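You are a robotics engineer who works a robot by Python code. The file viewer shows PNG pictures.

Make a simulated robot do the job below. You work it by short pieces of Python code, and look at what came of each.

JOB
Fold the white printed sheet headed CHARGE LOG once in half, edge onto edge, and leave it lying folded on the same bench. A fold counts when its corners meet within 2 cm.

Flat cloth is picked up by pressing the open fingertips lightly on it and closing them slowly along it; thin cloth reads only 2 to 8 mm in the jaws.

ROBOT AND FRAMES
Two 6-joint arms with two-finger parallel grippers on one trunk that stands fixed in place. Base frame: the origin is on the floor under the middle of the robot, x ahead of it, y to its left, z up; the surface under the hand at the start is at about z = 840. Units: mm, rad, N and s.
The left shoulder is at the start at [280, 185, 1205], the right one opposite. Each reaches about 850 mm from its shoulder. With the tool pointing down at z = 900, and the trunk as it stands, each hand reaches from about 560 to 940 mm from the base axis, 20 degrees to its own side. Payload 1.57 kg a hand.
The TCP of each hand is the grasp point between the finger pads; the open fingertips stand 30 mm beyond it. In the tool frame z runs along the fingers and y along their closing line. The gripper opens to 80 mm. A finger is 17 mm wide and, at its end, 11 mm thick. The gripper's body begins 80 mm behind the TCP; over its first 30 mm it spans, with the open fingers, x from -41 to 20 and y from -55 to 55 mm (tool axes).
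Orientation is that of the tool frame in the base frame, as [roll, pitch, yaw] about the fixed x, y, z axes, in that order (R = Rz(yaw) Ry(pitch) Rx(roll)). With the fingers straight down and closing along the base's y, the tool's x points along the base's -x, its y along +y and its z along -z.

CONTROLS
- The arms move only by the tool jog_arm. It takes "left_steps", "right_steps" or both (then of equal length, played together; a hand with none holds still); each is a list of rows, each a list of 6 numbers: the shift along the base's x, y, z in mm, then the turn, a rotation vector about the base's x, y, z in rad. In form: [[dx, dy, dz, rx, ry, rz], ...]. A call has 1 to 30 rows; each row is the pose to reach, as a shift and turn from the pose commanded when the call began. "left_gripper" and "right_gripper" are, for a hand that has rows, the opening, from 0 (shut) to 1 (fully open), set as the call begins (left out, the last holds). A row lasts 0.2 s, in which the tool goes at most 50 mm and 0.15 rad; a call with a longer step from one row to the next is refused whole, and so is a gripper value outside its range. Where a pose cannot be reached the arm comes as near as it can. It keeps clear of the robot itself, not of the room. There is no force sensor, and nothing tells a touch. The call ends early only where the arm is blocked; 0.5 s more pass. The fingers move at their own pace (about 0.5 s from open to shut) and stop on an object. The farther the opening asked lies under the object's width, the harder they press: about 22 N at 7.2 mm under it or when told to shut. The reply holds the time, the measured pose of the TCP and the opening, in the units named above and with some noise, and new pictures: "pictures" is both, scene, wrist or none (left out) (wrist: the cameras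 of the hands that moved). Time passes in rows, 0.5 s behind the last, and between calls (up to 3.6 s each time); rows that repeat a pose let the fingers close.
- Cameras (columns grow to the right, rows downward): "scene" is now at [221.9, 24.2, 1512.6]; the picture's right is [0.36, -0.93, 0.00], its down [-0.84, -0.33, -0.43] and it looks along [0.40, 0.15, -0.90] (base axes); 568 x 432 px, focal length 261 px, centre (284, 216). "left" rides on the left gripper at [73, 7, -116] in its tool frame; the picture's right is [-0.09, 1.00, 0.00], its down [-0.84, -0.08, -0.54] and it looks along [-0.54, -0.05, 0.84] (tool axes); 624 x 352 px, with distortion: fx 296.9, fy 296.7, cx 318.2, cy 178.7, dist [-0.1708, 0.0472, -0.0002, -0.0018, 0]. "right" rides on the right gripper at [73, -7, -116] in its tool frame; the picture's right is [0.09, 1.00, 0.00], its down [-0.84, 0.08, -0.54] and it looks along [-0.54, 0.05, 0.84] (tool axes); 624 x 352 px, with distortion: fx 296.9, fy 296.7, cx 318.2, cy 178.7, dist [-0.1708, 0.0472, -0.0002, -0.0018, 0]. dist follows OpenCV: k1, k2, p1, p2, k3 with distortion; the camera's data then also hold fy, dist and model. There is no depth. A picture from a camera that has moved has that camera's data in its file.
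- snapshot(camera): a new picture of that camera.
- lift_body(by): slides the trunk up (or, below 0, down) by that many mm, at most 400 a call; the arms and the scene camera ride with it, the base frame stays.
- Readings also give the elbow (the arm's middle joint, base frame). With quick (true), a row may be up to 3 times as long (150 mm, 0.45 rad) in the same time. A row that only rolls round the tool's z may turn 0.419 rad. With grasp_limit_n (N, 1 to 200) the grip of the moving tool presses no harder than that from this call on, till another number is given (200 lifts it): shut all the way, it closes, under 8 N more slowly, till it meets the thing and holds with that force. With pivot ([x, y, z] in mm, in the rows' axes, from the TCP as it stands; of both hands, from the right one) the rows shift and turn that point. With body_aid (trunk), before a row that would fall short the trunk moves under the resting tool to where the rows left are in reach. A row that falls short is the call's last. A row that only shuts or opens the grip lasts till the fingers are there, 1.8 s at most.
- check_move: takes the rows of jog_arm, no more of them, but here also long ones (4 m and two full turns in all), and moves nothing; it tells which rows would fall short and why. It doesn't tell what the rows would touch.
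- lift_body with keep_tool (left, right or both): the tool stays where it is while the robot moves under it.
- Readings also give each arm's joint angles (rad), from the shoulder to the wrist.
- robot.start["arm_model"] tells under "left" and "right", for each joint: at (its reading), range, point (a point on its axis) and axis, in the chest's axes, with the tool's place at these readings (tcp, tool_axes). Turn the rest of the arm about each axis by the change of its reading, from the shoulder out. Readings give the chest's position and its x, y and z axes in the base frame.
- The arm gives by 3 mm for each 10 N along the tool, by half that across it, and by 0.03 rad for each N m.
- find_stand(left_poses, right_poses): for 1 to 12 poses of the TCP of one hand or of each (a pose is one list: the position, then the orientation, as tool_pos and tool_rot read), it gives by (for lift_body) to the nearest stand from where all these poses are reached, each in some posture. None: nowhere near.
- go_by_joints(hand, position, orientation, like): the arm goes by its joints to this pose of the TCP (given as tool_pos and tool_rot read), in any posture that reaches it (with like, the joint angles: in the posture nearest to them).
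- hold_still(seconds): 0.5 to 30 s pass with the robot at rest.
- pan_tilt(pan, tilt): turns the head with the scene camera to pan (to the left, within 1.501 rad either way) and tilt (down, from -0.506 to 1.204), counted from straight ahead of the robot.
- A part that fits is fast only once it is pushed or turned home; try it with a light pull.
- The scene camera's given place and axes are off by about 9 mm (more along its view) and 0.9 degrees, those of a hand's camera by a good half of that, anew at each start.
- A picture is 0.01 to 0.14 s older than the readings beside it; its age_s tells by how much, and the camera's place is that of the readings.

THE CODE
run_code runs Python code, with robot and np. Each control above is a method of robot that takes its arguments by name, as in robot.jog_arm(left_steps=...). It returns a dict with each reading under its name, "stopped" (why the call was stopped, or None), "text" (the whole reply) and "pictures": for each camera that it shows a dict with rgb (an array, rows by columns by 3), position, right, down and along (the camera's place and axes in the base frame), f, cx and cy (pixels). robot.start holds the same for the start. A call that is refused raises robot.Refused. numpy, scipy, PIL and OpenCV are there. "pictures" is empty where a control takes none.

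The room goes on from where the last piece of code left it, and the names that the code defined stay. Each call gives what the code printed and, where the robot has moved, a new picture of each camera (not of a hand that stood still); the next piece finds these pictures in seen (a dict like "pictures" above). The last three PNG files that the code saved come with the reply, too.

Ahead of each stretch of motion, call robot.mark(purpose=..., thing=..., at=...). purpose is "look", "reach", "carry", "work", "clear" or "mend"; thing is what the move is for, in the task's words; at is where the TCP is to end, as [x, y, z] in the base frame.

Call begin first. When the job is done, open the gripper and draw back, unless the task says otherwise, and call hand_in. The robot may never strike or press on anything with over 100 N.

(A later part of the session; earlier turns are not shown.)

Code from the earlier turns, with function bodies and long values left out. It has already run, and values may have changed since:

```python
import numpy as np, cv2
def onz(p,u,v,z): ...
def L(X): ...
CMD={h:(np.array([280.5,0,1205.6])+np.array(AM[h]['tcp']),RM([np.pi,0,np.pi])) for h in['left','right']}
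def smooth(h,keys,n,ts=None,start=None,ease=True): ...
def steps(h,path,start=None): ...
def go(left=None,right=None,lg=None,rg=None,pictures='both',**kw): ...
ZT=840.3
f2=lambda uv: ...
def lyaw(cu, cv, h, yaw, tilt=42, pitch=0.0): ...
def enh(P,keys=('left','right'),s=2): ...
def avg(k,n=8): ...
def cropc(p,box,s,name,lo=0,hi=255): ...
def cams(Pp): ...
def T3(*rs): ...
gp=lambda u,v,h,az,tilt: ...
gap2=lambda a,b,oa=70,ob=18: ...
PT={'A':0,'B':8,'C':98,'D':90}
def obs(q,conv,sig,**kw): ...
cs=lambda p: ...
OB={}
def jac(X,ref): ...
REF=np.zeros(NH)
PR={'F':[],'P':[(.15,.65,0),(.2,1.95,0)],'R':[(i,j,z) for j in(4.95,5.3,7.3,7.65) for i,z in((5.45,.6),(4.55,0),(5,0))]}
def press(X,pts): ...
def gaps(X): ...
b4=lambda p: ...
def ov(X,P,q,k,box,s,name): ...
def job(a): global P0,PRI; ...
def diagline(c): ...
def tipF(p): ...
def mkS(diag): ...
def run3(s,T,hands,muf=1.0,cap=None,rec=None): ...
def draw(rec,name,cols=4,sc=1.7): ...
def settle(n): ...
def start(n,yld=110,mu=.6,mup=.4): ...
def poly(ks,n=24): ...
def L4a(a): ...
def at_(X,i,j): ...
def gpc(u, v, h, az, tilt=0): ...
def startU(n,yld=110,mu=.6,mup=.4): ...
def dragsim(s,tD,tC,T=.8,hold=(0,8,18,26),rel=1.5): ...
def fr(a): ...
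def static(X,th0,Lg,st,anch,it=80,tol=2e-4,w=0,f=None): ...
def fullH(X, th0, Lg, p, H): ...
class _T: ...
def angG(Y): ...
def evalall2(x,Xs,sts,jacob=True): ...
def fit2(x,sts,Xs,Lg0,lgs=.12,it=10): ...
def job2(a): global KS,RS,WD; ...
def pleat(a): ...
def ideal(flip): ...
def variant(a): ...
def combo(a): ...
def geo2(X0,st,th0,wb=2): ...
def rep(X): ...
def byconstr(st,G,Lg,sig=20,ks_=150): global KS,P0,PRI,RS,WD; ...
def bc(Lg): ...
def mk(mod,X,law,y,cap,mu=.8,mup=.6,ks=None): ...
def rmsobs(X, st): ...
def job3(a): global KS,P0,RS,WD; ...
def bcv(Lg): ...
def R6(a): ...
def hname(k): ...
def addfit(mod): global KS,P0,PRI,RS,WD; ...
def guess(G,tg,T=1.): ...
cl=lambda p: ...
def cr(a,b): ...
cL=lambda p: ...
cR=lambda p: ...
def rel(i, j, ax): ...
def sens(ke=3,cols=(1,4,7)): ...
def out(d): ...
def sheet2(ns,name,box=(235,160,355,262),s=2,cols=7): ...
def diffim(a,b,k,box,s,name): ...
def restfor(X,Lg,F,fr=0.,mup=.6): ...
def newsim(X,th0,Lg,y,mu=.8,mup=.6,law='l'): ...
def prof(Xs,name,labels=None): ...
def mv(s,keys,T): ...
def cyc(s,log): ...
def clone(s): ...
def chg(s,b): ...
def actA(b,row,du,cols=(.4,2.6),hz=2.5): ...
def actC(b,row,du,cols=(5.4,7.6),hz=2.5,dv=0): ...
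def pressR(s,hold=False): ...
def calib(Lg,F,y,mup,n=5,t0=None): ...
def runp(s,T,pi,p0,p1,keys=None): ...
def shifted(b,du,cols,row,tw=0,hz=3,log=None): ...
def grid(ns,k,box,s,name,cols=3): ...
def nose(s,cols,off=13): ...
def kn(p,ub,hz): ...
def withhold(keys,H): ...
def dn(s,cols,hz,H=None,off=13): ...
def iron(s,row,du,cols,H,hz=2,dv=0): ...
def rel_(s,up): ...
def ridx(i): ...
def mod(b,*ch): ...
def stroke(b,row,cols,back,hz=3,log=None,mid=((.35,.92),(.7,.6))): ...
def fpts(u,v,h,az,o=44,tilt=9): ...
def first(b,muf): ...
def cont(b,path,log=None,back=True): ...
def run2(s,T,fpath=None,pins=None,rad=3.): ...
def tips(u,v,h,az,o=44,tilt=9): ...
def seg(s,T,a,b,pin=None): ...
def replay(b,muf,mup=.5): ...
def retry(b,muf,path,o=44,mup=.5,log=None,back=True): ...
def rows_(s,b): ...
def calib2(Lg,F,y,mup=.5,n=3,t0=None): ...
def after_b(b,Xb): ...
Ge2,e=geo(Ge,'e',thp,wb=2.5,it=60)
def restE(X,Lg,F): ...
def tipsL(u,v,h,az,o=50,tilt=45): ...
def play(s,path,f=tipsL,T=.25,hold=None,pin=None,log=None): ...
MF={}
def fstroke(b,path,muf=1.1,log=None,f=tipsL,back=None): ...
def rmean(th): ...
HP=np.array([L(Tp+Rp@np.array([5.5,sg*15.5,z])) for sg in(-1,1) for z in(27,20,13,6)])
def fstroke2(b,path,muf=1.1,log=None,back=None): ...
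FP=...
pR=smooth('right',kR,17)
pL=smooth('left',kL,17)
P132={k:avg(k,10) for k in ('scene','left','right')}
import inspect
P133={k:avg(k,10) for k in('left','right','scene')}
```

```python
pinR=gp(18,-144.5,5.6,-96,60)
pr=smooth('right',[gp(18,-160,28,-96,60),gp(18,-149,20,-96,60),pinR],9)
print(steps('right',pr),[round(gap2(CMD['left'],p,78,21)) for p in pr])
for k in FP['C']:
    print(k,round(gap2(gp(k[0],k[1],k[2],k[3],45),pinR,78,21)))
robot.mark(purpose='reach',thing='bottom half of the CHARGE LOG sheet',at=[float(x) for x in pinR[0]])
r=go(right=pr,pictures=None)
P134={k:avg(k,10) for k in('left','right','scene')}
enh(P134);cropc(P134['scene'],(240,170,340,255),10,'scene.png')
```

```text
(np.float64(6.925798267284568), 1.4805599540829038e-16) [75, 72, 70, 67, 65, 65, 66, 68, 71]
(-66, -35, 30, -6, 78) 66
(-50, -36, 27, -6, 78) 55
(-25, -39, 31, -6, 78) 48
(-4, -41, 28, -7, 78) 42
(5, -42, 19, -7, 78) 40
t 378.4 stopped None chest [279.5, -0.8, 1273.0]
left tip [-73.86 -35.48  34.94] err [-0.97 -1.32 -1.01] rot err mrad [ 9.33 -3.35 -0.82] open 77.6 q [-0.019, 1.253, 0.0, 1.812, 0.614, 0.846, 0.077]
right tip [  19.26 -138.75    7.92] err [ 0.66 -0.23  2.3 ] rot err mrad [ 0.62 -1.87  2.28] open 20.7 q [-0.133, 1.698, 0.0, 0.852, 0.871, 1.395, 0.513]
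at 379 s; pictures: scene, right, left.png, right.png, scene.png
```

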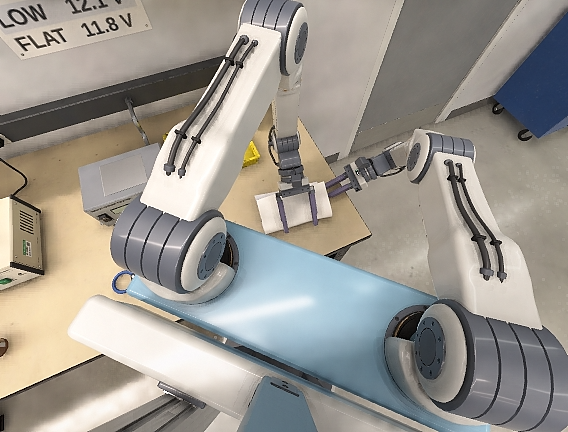

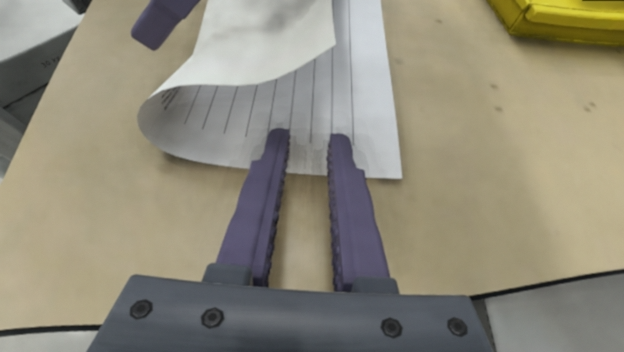

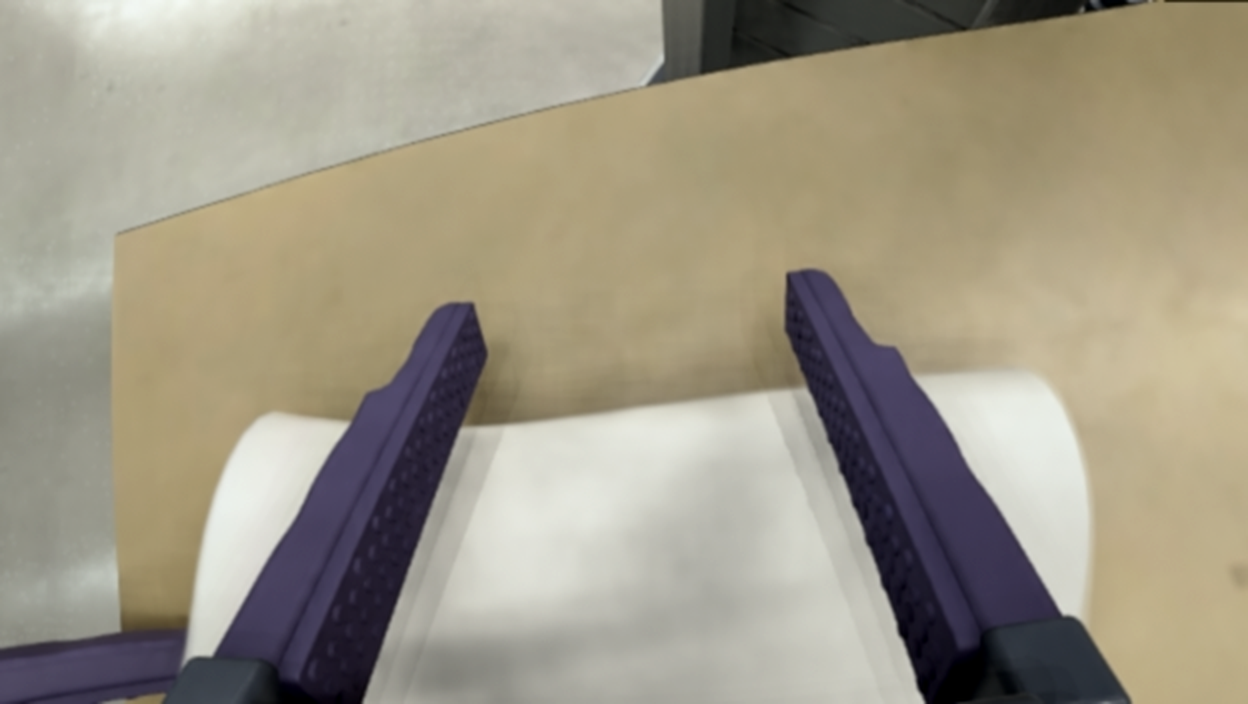

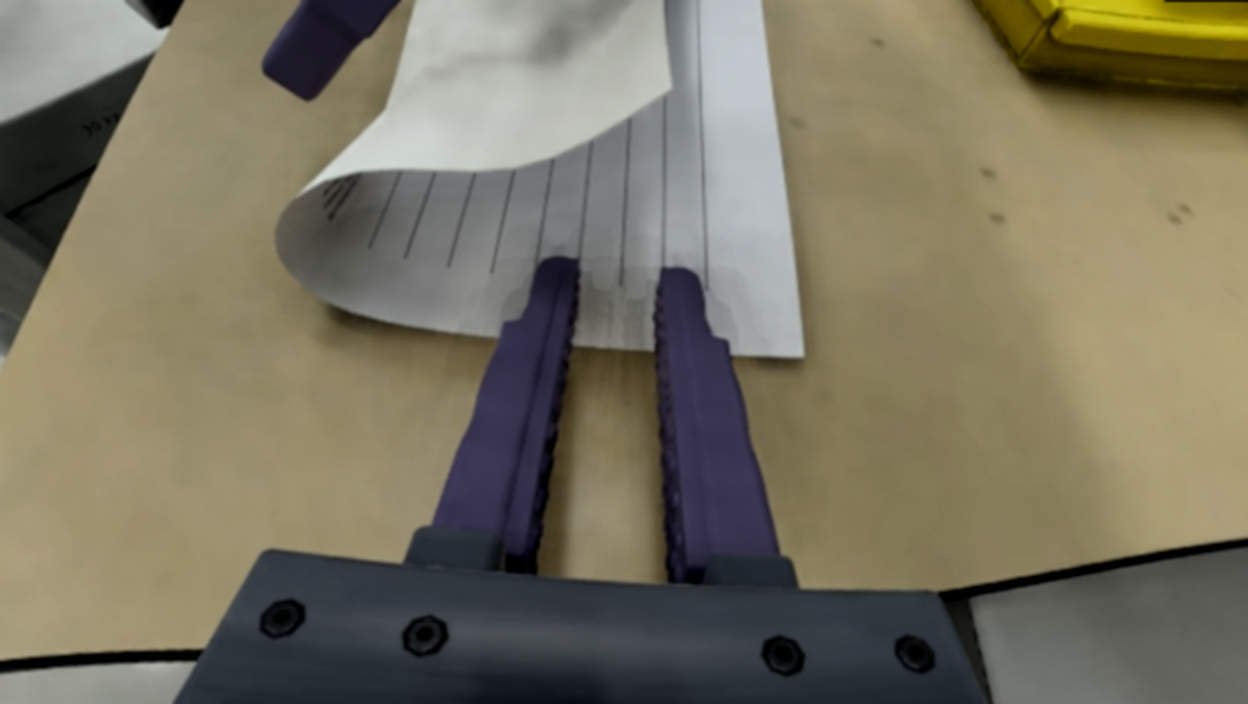

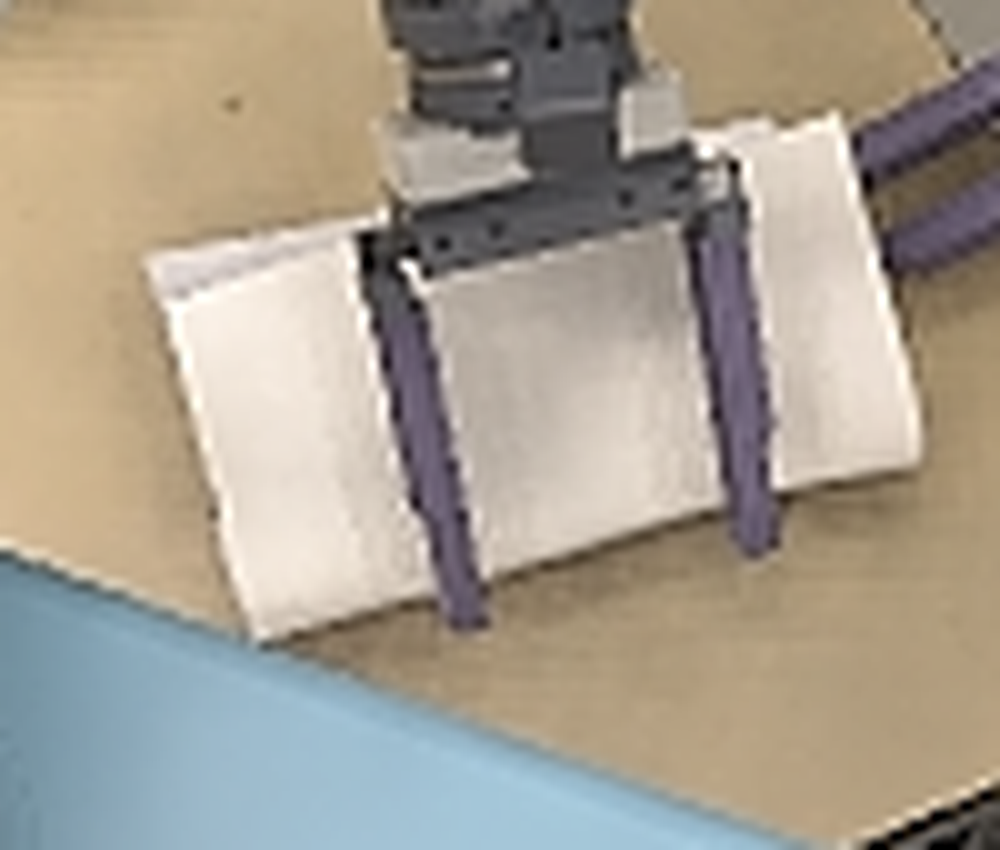

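```python
ql,qr,qs=cams(P134)
print('C',T3((qr,f2((671,90))),(qs,cs((838,114)))))
print('B',np.round(L(onz(qr,*f2((804,357)),ZT+1)),1))
print('A',np.round(L(onz(qs,*cs((146,258)),ZT+1)),1))
for hh in(4,15,30): print('D',hh,np.round(L(onz(qs,*cs((170,304)),ZT+hh)),1))
pl=smooth('left',[gp(-64,-35,30,-6,45),gp(-50,-36,27,-6,45),gp(-36,-37.5,29,-6,45)],9)
print(steps('left',pl))
robot.mark(purpose='work',thing='fold of the CHARGE LOG sheet',at=[float(x) for x in gp(3,-42,22,-7,45)[0]])
r=go(left=pl,pictures=None)
P135={k:avg(k,10) for k in('left','right','scene')}
enh(P135);cropc(P135['scene'],(240,170,340,255),10,'scene.png')
```

```text
C (array([  23.1, -148.3,   81.9]), [0.6, 0.6])
B [  71.7 -159.2    1. ]
A [100.   52.3   1. ]
D 4 [79.4 51.   4. ]
D 15 [73.4 52.2 15. ]
D 30 [65.3 53.7 30. ]
(np.float64(5.347984489331541), 0.0)
t 381.6 stopped None chest [279.6, -0.8, 1272.8]
left tip [-42.6  -37.38  27.64] err [-0.71 -0.73 -1.31] rot err mrad [ 9.33 -3.35 -0.82] open 77.6 q [0.03, 1.292, 0.0, 1.698, 0.536, 0.913, 0.124]
right tip [  19.25 -138.76    7.93] err [ 0.59 -0.3   2.2 ] rot err mrad [ 4.59 -2.27  0.28] open 20.7 q [-0.131, 1.698, 0.0, 0.852, 0.873, 1.396, 0.513]
at 382 s; pictures: scene, left, left.png, right.png, scene.png
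```

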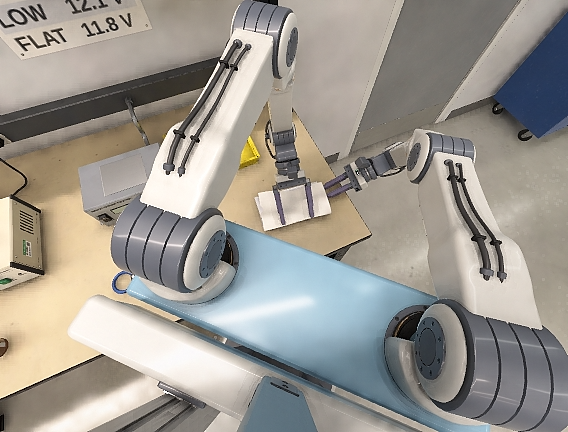

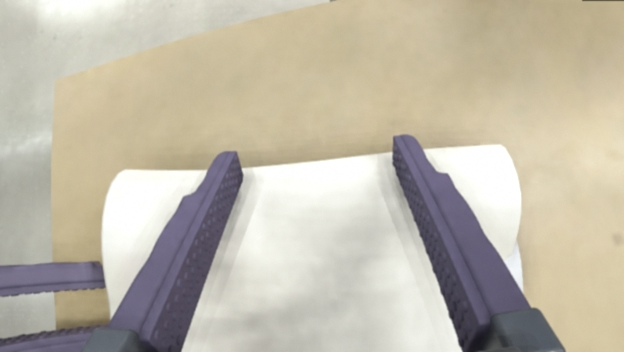

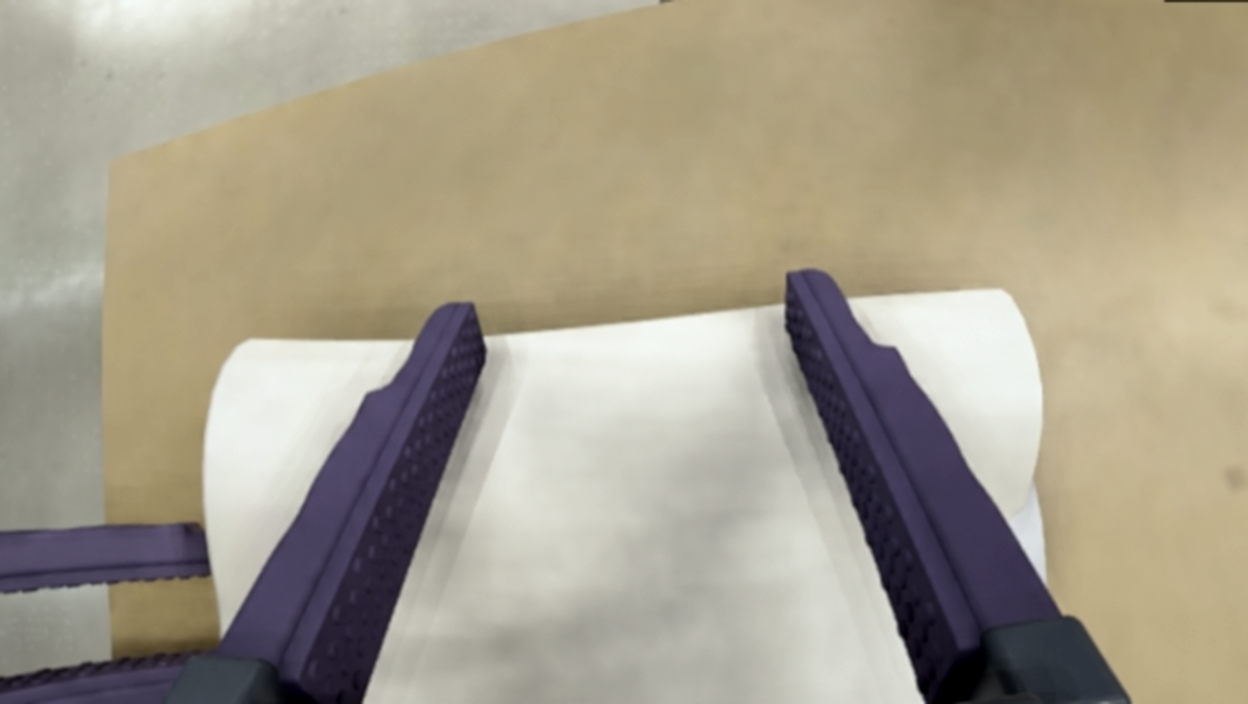

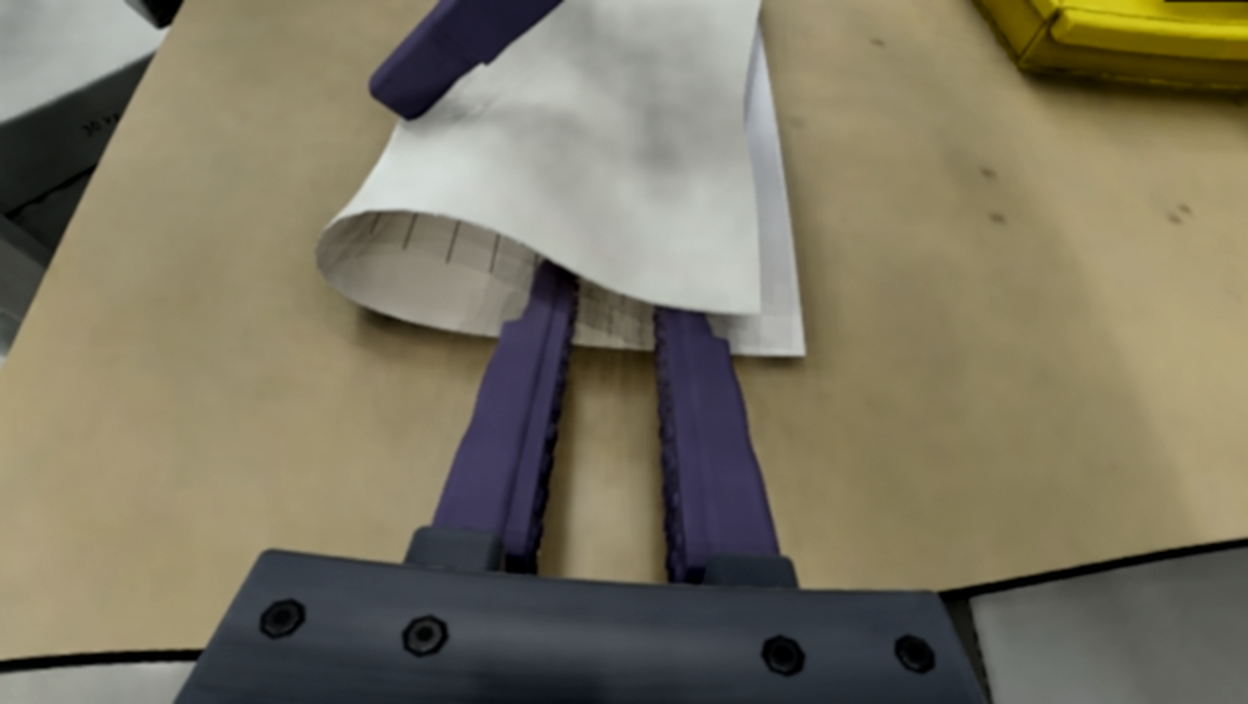

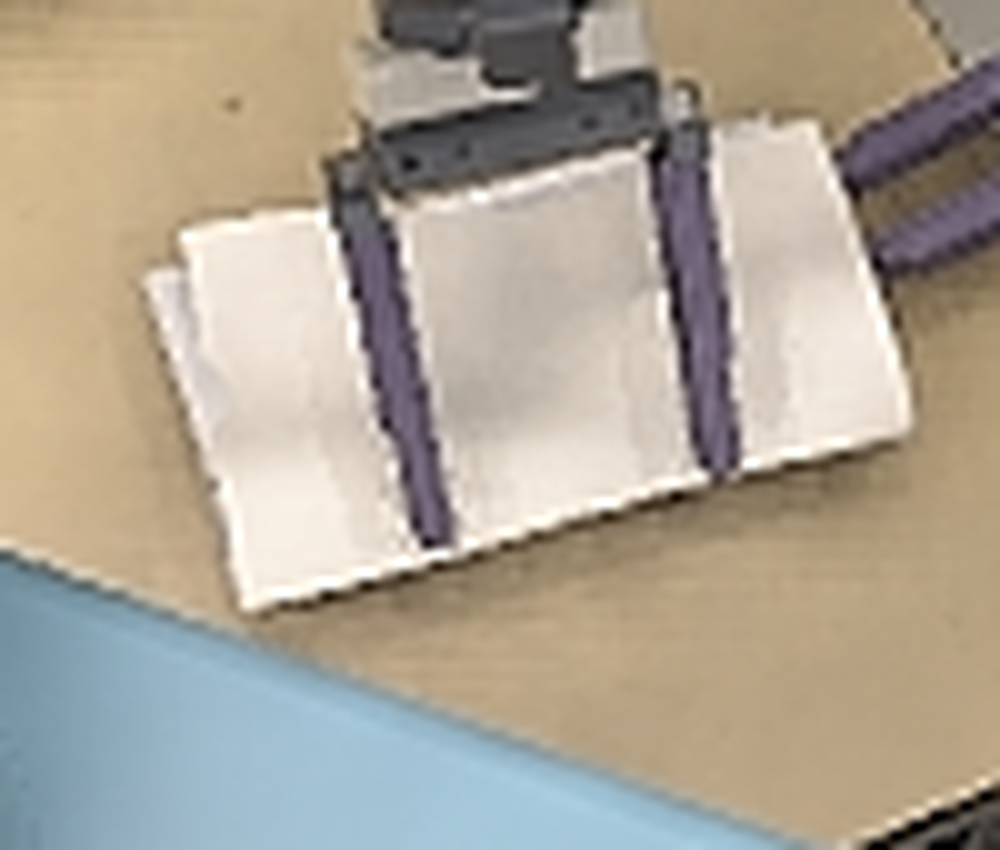

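```python
ql,qr,qs=cams(P135)
print('C',T3((qr,f2((760,314))),(qs,cs((812,120)))))
print('B',np.round(L(onz(qr,*f2((805,356)),ZT+1)),1))
print('A',np.round(L(onz(qs,*cs((145,272)),ZT+1)),1))
for hh in(4,15,30): print('D',hh,np.round(L(onz(qs,*cs((178,232)),ZT+hh)),1))
print(list(OB.keys())[-3:]); print(PT)
for k in MF:
    lg=[];s=fstroke2(MF[k],[(-66,-35,30,-6,78),(-50,-36,27,-6,78),(-36,-37.5,29,-6,78),(-25,-39,31,-6,78),(-14,-40,30,-6,78),(-4,-41,28,-7,78),(5,-42,19,-7,78)],1.1,log=lg)
    print(k)
    for X in lg: print('   ',gaps(X))
    print('free',gaps(s.X),rows_(s,MF[k]))
```

```text
C (array([  51.1, -161.4,   29.3]), [1.0, 1.0])
B [  72.1 -158.9    1. ]
A [95.2 54.3  1. ]
D 4 [103.6  39.7   4. ]
D 15 [97.3 40.9 15. ]
D 30 [88.6 42.7 30. ]
['c', 'd', 'e']
{'A': 0, 'B': 8, 'C': 98, 'D': 90}
(85, 45)
    D-A [-25.   5.  -0.] 25  C-B [-9. 11. 32.] 35 hmax 52
    D-A [-15.   9.  -1.] 18  C-B [ 7. 12. 20.] 25 hmax 44
    D-A [3. 7. 0.] 8  C-B [23. 10. 21.] 33 hmax 40
    D-A [16.  7. -0.] 17  C-B [33. 10. 16.] 38 hmax 37
    D-A [27.  5. -0.] 28  C-B [40.  7. 10.] 42 hmax 32
    D-A [37.  3. -0.] 37  C-B [48.  6. 18.] 52 hmax 28
free D-A [ 3.  4. -0.] 5  C-B [14.  7.  0.] 16 hmax 45  r4 [66, 63, 65, 63, 59, 57, 50, 38] r6 [-53, -54, -44, -30, -10, 0, 0, 0]
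(85, 62)
    D-A [-25.   5.  -0.] 25  C-B [-9. 11. 32.] 35 hmax 52
    D-A [-15.   9.  -1.] 18  C-B [ 7. 12. 20.] 25 hmax 44
    D-A [3. 7. 0.] 8  C-B [23. 10. 21.] 33 hmax 40
    D-A [16.  7. -0.] 18  C-B [33. 10. 16.] 38 hmax 37
    D-A [28.  5. -0.] 28  C-B [41.  7. 12.] 43 hmax 33
    D-A [38.  3.  0.] 38  C-B [49.  7. 20.] 54 hmax 28
free D-A [-10.   4.   0.] 11  C-B [2. 8. 9.] 12 hmax 50  r4 [48, 45, 48, 46, 42, 40, 33, 20] r6 [-23, -27, -19, -6, 0, 0, 0, 0]
(110, 48)
    D-A [-25.   5.   0.] 26  C-B [-10.  11.  28.] 31 hmax 51
    D-A [-17.   8.  -1.] 19  C-B [ 4. 11. 20.] 23 hmax 45
    D-A [1. 7. 0.] 7  C-B [18.  9. 18.] 27 hmax 44
    D-A [15.  6.  0.] 16  C-B [32.  9. 18.] 38 hmax 38
    D-A [26.  5. -0.] 26  C-B [39.  7. 12.] 41 hmax 34
    D-A [32.  5.  0.] 33  C-B [48.  9. 19.] 52 hmax 28
free D-A [-10.   5.   0.] 11  C-B [5. 8. 1.] 10 hmax 51  r4 [49, 48, 51, 52, 50, 51, 45, 34] r6 [-52, -55, -47, -34, -15, -2, -1, 0]
at 382 s; pictures: none, as the robot has not moved
```

```python
OB['f']=obs(qr,f2,1,C=(760,314),B=(805,356),tr=[(700,311),(655,304),(620,293),(580,277),(545,259),(500,234),(460,219),(420,211),(390,208),(360,213)],br=[(350,301),(400,317),(450,329),(500,336),(600,348),(730,353)],tf=[(758,260),(752,180),(744,120),(748,70),(758,10)],bf=[(797,270),(787,180),(775,100),(762,35)])\
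 +obs(ql,f2,1,tl=[(1020,312),(1036,360),(1043,410),(1035,470),(1025,505)],bl=[(1037,500),(1044,560)],tr=[(225,365),(208,420),(204,480),(210,560),(219,630)],si=[(300,339),(400,340),(500,335),(600,325),(700,313),(780,305),(900,294),(980,289)])\
 +obs(qs,cs,2,A=(145,272),D=(178,232),C=(812,120),tl=[(195,290),(210,350),(228,410),(222,490),(232,550)],tf=[(250,214),(320,208),(720,130)],tr=[(850,200),(880,290),(905,380)],bl=[(175,350),(200,440)])
PR['f']=[]
Gf,e=geo2(Ge2,'f',jac(Ge2,REF)[0]);print(e if np.isscalar(e) else np.round(np.abs(e).mean(),2));rep(Gf)
ov(Gf,P135,qr,'right',(130,0,430,200),4,'a.png');ov(Gf,P135,qs,'scene',(240,170,340,255),10,'b.png');prof([Ge2,Gf],'m.png')
```

```text
0.869495566497672
D-A [ -3. -11.  17.] 21  C-B [-21.  -1.  24.] 32 hmax 52
r2  -16  -13  -11   -8   -6   -5   -3    0 |d  -1  -2  -2  -1   0   1   4   4 |c   0   1   1   0   0  -1  -1
r3   -6   -7   -6   -4   -3   -2   -1   -2 |d  -2  -1   0   2   3   4   4   2 |c   1   0  -1  -1  -2  -2  -1
r4   25   28   31   33   33   32   30   31 |d   3   4   5   4   2   1   3   5 |c  -2  -3  -3  -2   0   0  -2
r5  141  125  115  109  107  116   98   85 |d -18 -11  -4   0  14 -23 -15 -12 |c  12   8   3   0 -11  15  11
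r6   43   37   27   19    1    4   26   42 |d -19 -19 -12 -12 -20  18  11   7 |c  18  18  11  19 -13  -9  -6
r7   22   35   26   42   77   70   65   58 |d   0 -24  10  31   9   4  -4 -12 |c   5  27  -5 -19  -6  -2   2
r8   -9  -12    1   -1  -13  -17  -26  -13 |d -29  29  29  -8  -3 -15   6  12 |c   8  14  -3  -7  -1   6 -12
r9   -3  -10   -5  -13   -3    3   -7  -24 |d  18  37 -20  12  -7  -8 -13   2 |c  16   9   5 -18  -7  17   7
[[94, 54, 2], [67, 57, 8], [41, 59, 16], [13, 63, 15], [-15, 67, 11], [-41, 69, 18], [-16, 66, 29], [11, 59, 24], [37, 51, 17], [64, 44, 14], [91, 43, 20]]
[[88, 0, 0], [61, 3, 8], [34, 6, 13], [6, 10, 11], [-21, 13, 6], [-47, 16, 16], [-26, 13, 35], [0, 10, 43], [28, 5, 43], [55, -1, 39], [80, -6, 28]]
[[83, -54, 3], [55, -51, 8], [28, -47, 10], [0, -44, 7], [-27, -40, 2], [-52, -38, 14], [-32, -40, 34], [-10, -42, 50], [15, -46, 36], [40, -51, 25], [66, -56, 17]]
[[77, -107, 4], [49, -104, 5], [21, -101, 5], [-6, -97, 2], [-34, -94, 0], [-58, -91, 13], [-40, -92, 35], [-18, -95, 51], [4, -99, 34], [31, -104, 29], [58, -109, 25]]
[[71, -161, 5], [43, -158, 1], [15, -154, 0], [-12, -151, 0], [-40, -147, 0], [-63, -145, 16], [-53, -143, 42], [-28, -147, 52], [-3, -153, 40], [22, -158, 29], [50, -162, 29]]
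at 382 s; pictures: a.png, b.png, m.png
```

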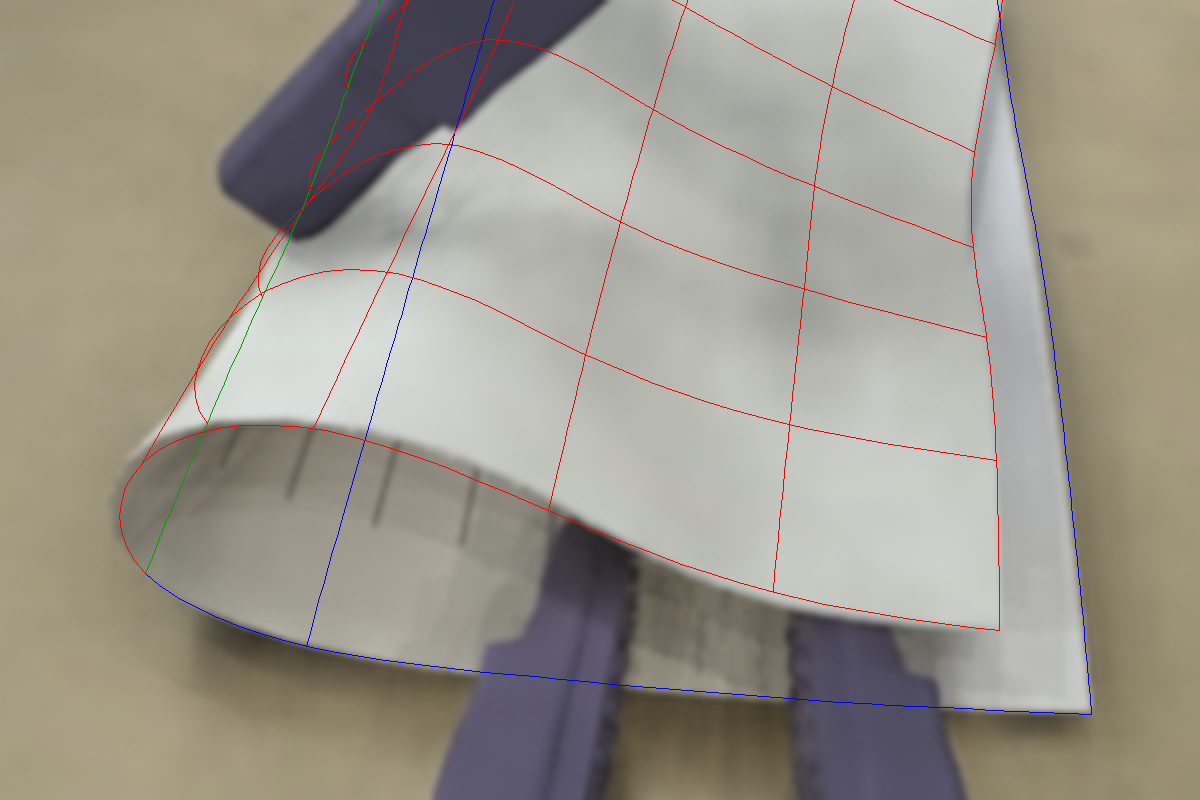

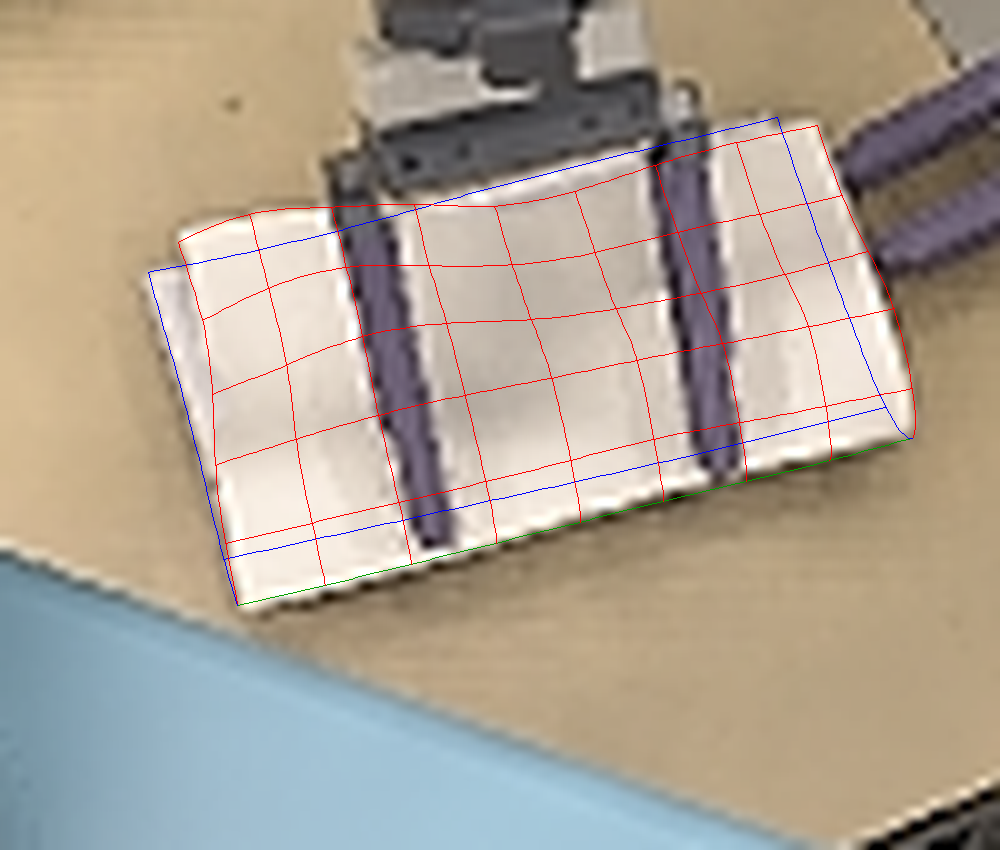

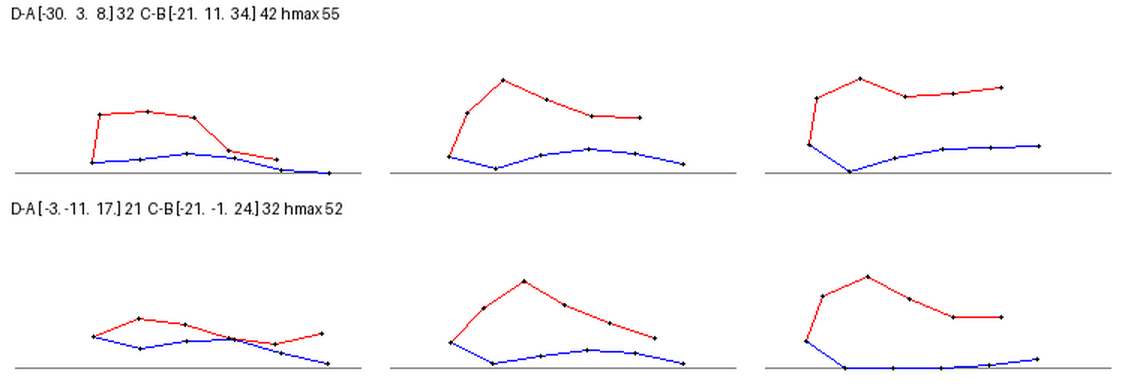

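```python
k1=gp(-24,-38,29.5,-1,45)
pl=smooth('left',[k1],5)
print(steps('left',pl),gap2(k1,pinR,78,21),gap2(gp(3,-40,22,0,45),pinR,78,21))
r=go(left=pl,pictures=None)
P136={k:avg(k,10) for k in('left','right','scene')}
enh(P136);cropc(P136['scene'],(240,170,340,255),10,'scene.png')
```

```text
(np.float64(3.0056253941549986), 0.0216420827247296) 48.02973419181127 41.79636835554378
t 383.1 stopped None chest [279.6, -0.8, 1272.8]
left tip [-30.04 -37.67  27.3 ] err [-0.03 -0.08 -2.21] rot err mrad [ 9.62  0.46 -5.1 ] open 77.6 q [0.08, 1.29, 0.0, 1.693, 0.562, 0.915, 0.133]
right tip [  19.31 -138.72    7.87] err [ 0.66 -0.23  2.2 ] rot err mrad [ 2.65 -1.58  0.15] open 20.7 q [-0.131, 1.698, 0.0, 0.852, 0.873, 1.396, 0.513]
at 383 s; pictures: scene, left, left.png, right.png, scene.png
```

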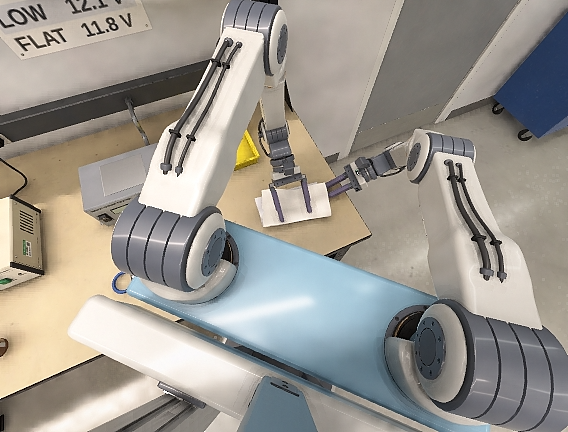

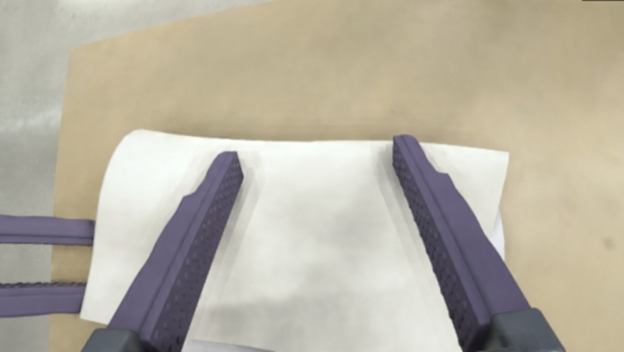

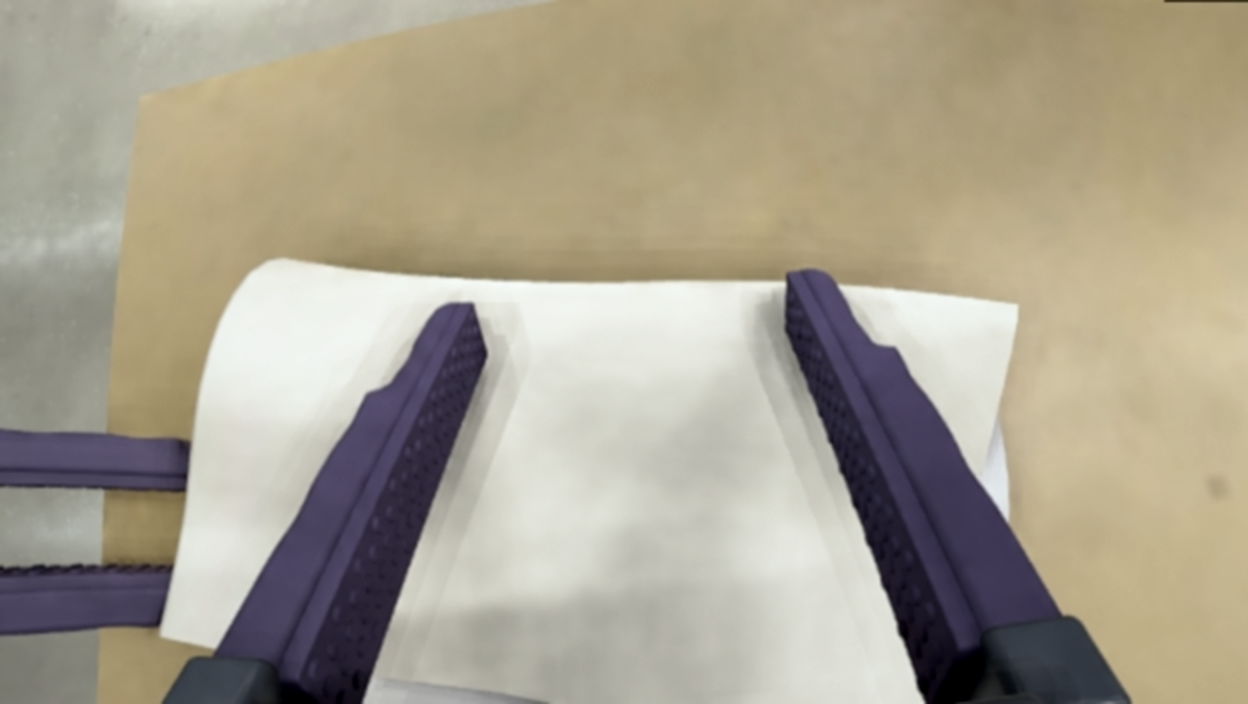

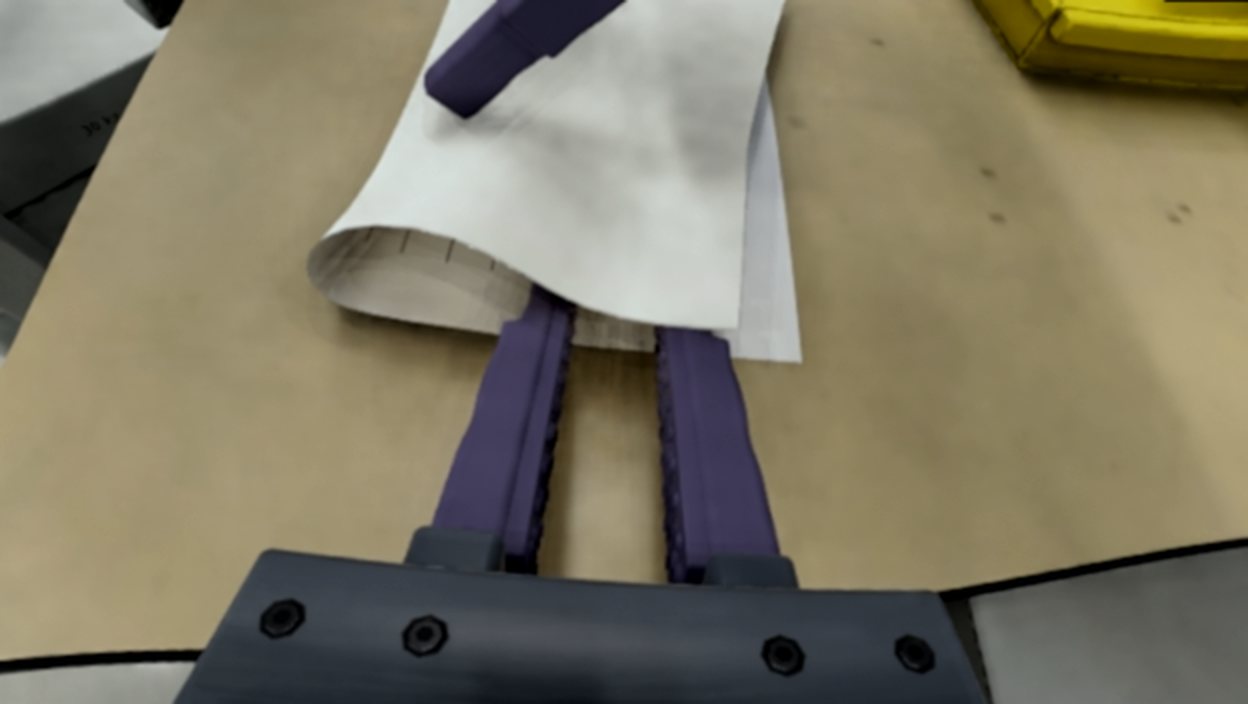

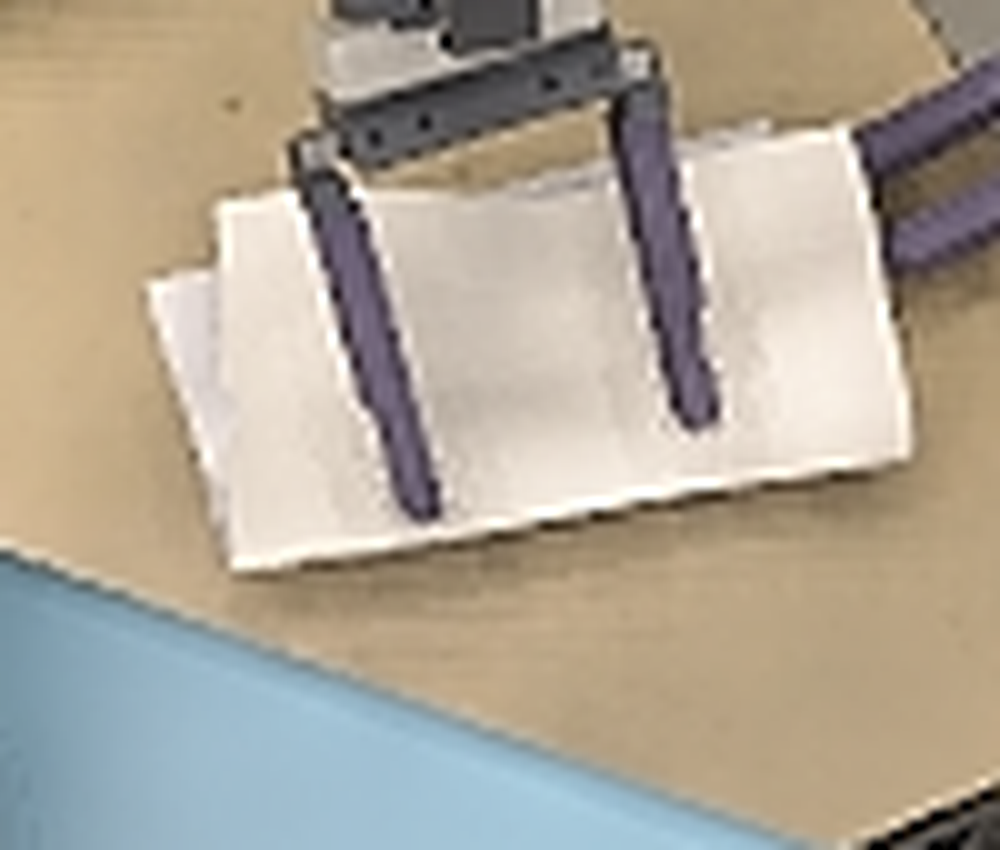

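```python
ql,qr,qs=cams(P136)
print('C',T3((qr,f2((737,329))),(qs,cs((848,127))),(ql,f2((160,637)))))
OB['g']=obs(qr,f2,1,C=(737,329),B=(801,362),tr=[(700,329),(655,325),(620,318),(575,304),(535,283),(500,262),(460,241),(420,229),(380,225),(345,229),(320,242)],br=[(315,285),(345,307),(400,319),(450,327),(500,333),(600,348),(650,352),(740,358)],tf=[(741,280),(746,200),(752,130),(765,80),(783,10)],bf=[(797,300),(788,220),(778,140),(768,90)])\
 +obs(ql,f2,1,C=(160,637),tl=[(1017,310),(1010,360),(1000,410),(985,475)],bl=[(1003,440),(1009,500)],tr=[(172,570),(185,490),(192,430),(205,370),(225,310),(250,272)],tf=[(200,645),(380,679),(460,688),(545,702)],si=[(330,267),(400,274),(500,280),(600,283),(700,281),(770,281),(900,290),(980,300)])\
 +obs(qs,cs,2,A=(147,286),D=(217,203),C=(848,127),tl=[(220,300),(228,400),(230,480),(232,555)],tf=[(280,194),(400,193),(480,198),(560,188),(720,146),(790,134)],tr=[(880,240),(905,370)],bl=[(180,380),(205,470)])
PR['g']=[]
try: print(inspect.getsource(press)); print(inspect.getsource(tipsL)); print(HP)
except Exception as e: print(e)
Gg,e=geo2(Gf,'g',jac(Ge2,REF)[0]);print(e);rep(Gg)
ov(Gg,P136,qr,'right',(130,0,430,200),4,'a.png');ov(Gg,P136,ql,'left',(60,100,540,352),3,'b.png');prof([Ge2,Gf,Gg],'m.png')
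```

```text
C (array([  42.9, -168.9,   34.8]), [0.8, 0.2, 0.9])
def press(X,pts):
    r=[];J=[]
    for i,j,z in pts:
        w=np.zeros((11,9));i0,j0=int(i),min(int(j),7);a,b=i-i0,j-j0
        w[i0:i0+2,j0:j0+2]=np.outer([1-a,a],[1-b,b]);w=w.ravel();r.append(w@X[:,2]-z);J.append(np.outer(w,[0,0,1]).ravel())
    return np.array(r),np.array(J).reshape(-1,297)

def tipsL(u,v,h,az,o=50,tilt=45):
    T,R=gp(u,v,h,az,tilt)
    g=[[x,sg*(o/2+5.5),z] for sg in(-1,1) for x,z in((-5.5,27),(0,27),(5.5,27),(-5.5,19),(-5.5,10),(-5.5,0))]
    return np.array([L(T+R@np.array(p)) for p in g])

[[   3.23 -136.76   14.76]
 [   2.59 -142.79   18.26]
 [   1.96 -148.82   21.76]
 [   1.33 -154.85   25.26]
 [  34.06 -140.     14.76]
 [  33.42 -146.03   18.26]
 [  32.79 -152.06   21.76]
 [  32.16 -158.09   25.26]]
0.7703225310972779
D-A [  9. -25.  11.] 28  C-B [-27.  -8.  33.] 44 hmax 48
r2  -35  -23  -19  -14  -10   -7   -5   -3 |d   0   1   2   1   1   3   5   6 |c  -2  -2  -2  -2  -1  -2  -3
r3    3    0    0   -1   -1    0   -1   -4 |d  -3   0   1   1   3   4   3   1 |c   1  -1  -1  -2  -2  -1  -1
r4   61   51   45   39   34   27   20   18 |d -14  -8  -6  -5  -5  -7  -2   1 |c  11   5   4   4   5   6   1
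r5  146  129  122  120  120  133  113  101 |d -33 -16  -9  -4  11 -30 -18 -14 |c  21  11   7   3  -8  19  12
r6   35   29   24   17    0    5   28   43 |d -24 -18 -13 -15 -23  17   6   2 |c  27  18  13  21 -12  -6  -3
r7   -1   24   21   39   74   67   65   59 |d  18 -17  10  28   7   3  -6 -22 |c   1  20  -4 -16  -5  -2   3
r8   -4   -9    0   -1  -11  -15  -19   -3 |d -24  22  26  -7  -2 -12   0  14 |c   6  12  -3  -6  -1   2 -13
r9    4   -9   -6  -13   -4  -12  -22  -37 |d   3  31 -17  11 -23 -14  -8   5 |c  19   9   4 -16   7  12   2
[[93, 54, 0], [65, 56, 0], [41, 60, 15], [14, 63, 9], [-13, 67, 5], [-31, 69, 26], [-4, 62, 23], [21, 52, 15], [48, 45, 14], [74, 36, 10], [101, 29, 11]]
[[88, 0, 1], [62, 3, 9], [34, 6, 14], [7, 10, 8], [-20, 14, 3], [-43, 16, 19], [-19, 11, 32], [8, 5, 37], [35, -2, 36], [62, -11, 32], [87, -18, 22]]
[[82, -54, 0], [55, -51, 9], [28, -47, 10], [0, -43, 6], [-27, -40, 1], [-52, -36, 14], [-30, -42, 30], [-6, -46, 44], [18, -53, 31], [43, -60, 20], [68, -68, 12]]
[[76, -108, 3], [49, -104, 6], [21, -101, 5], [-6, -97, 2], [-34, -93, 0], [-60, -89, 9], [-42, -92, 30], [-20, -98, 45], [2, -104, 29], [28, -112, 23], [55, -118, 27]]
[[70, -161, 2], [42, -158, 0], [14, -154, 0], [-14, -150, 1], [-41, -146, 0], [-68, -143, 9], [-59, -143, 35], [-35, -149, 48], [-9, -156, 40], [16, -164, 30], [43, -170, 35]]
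at 383 s; pictures: a.png, b.png, m.png
```

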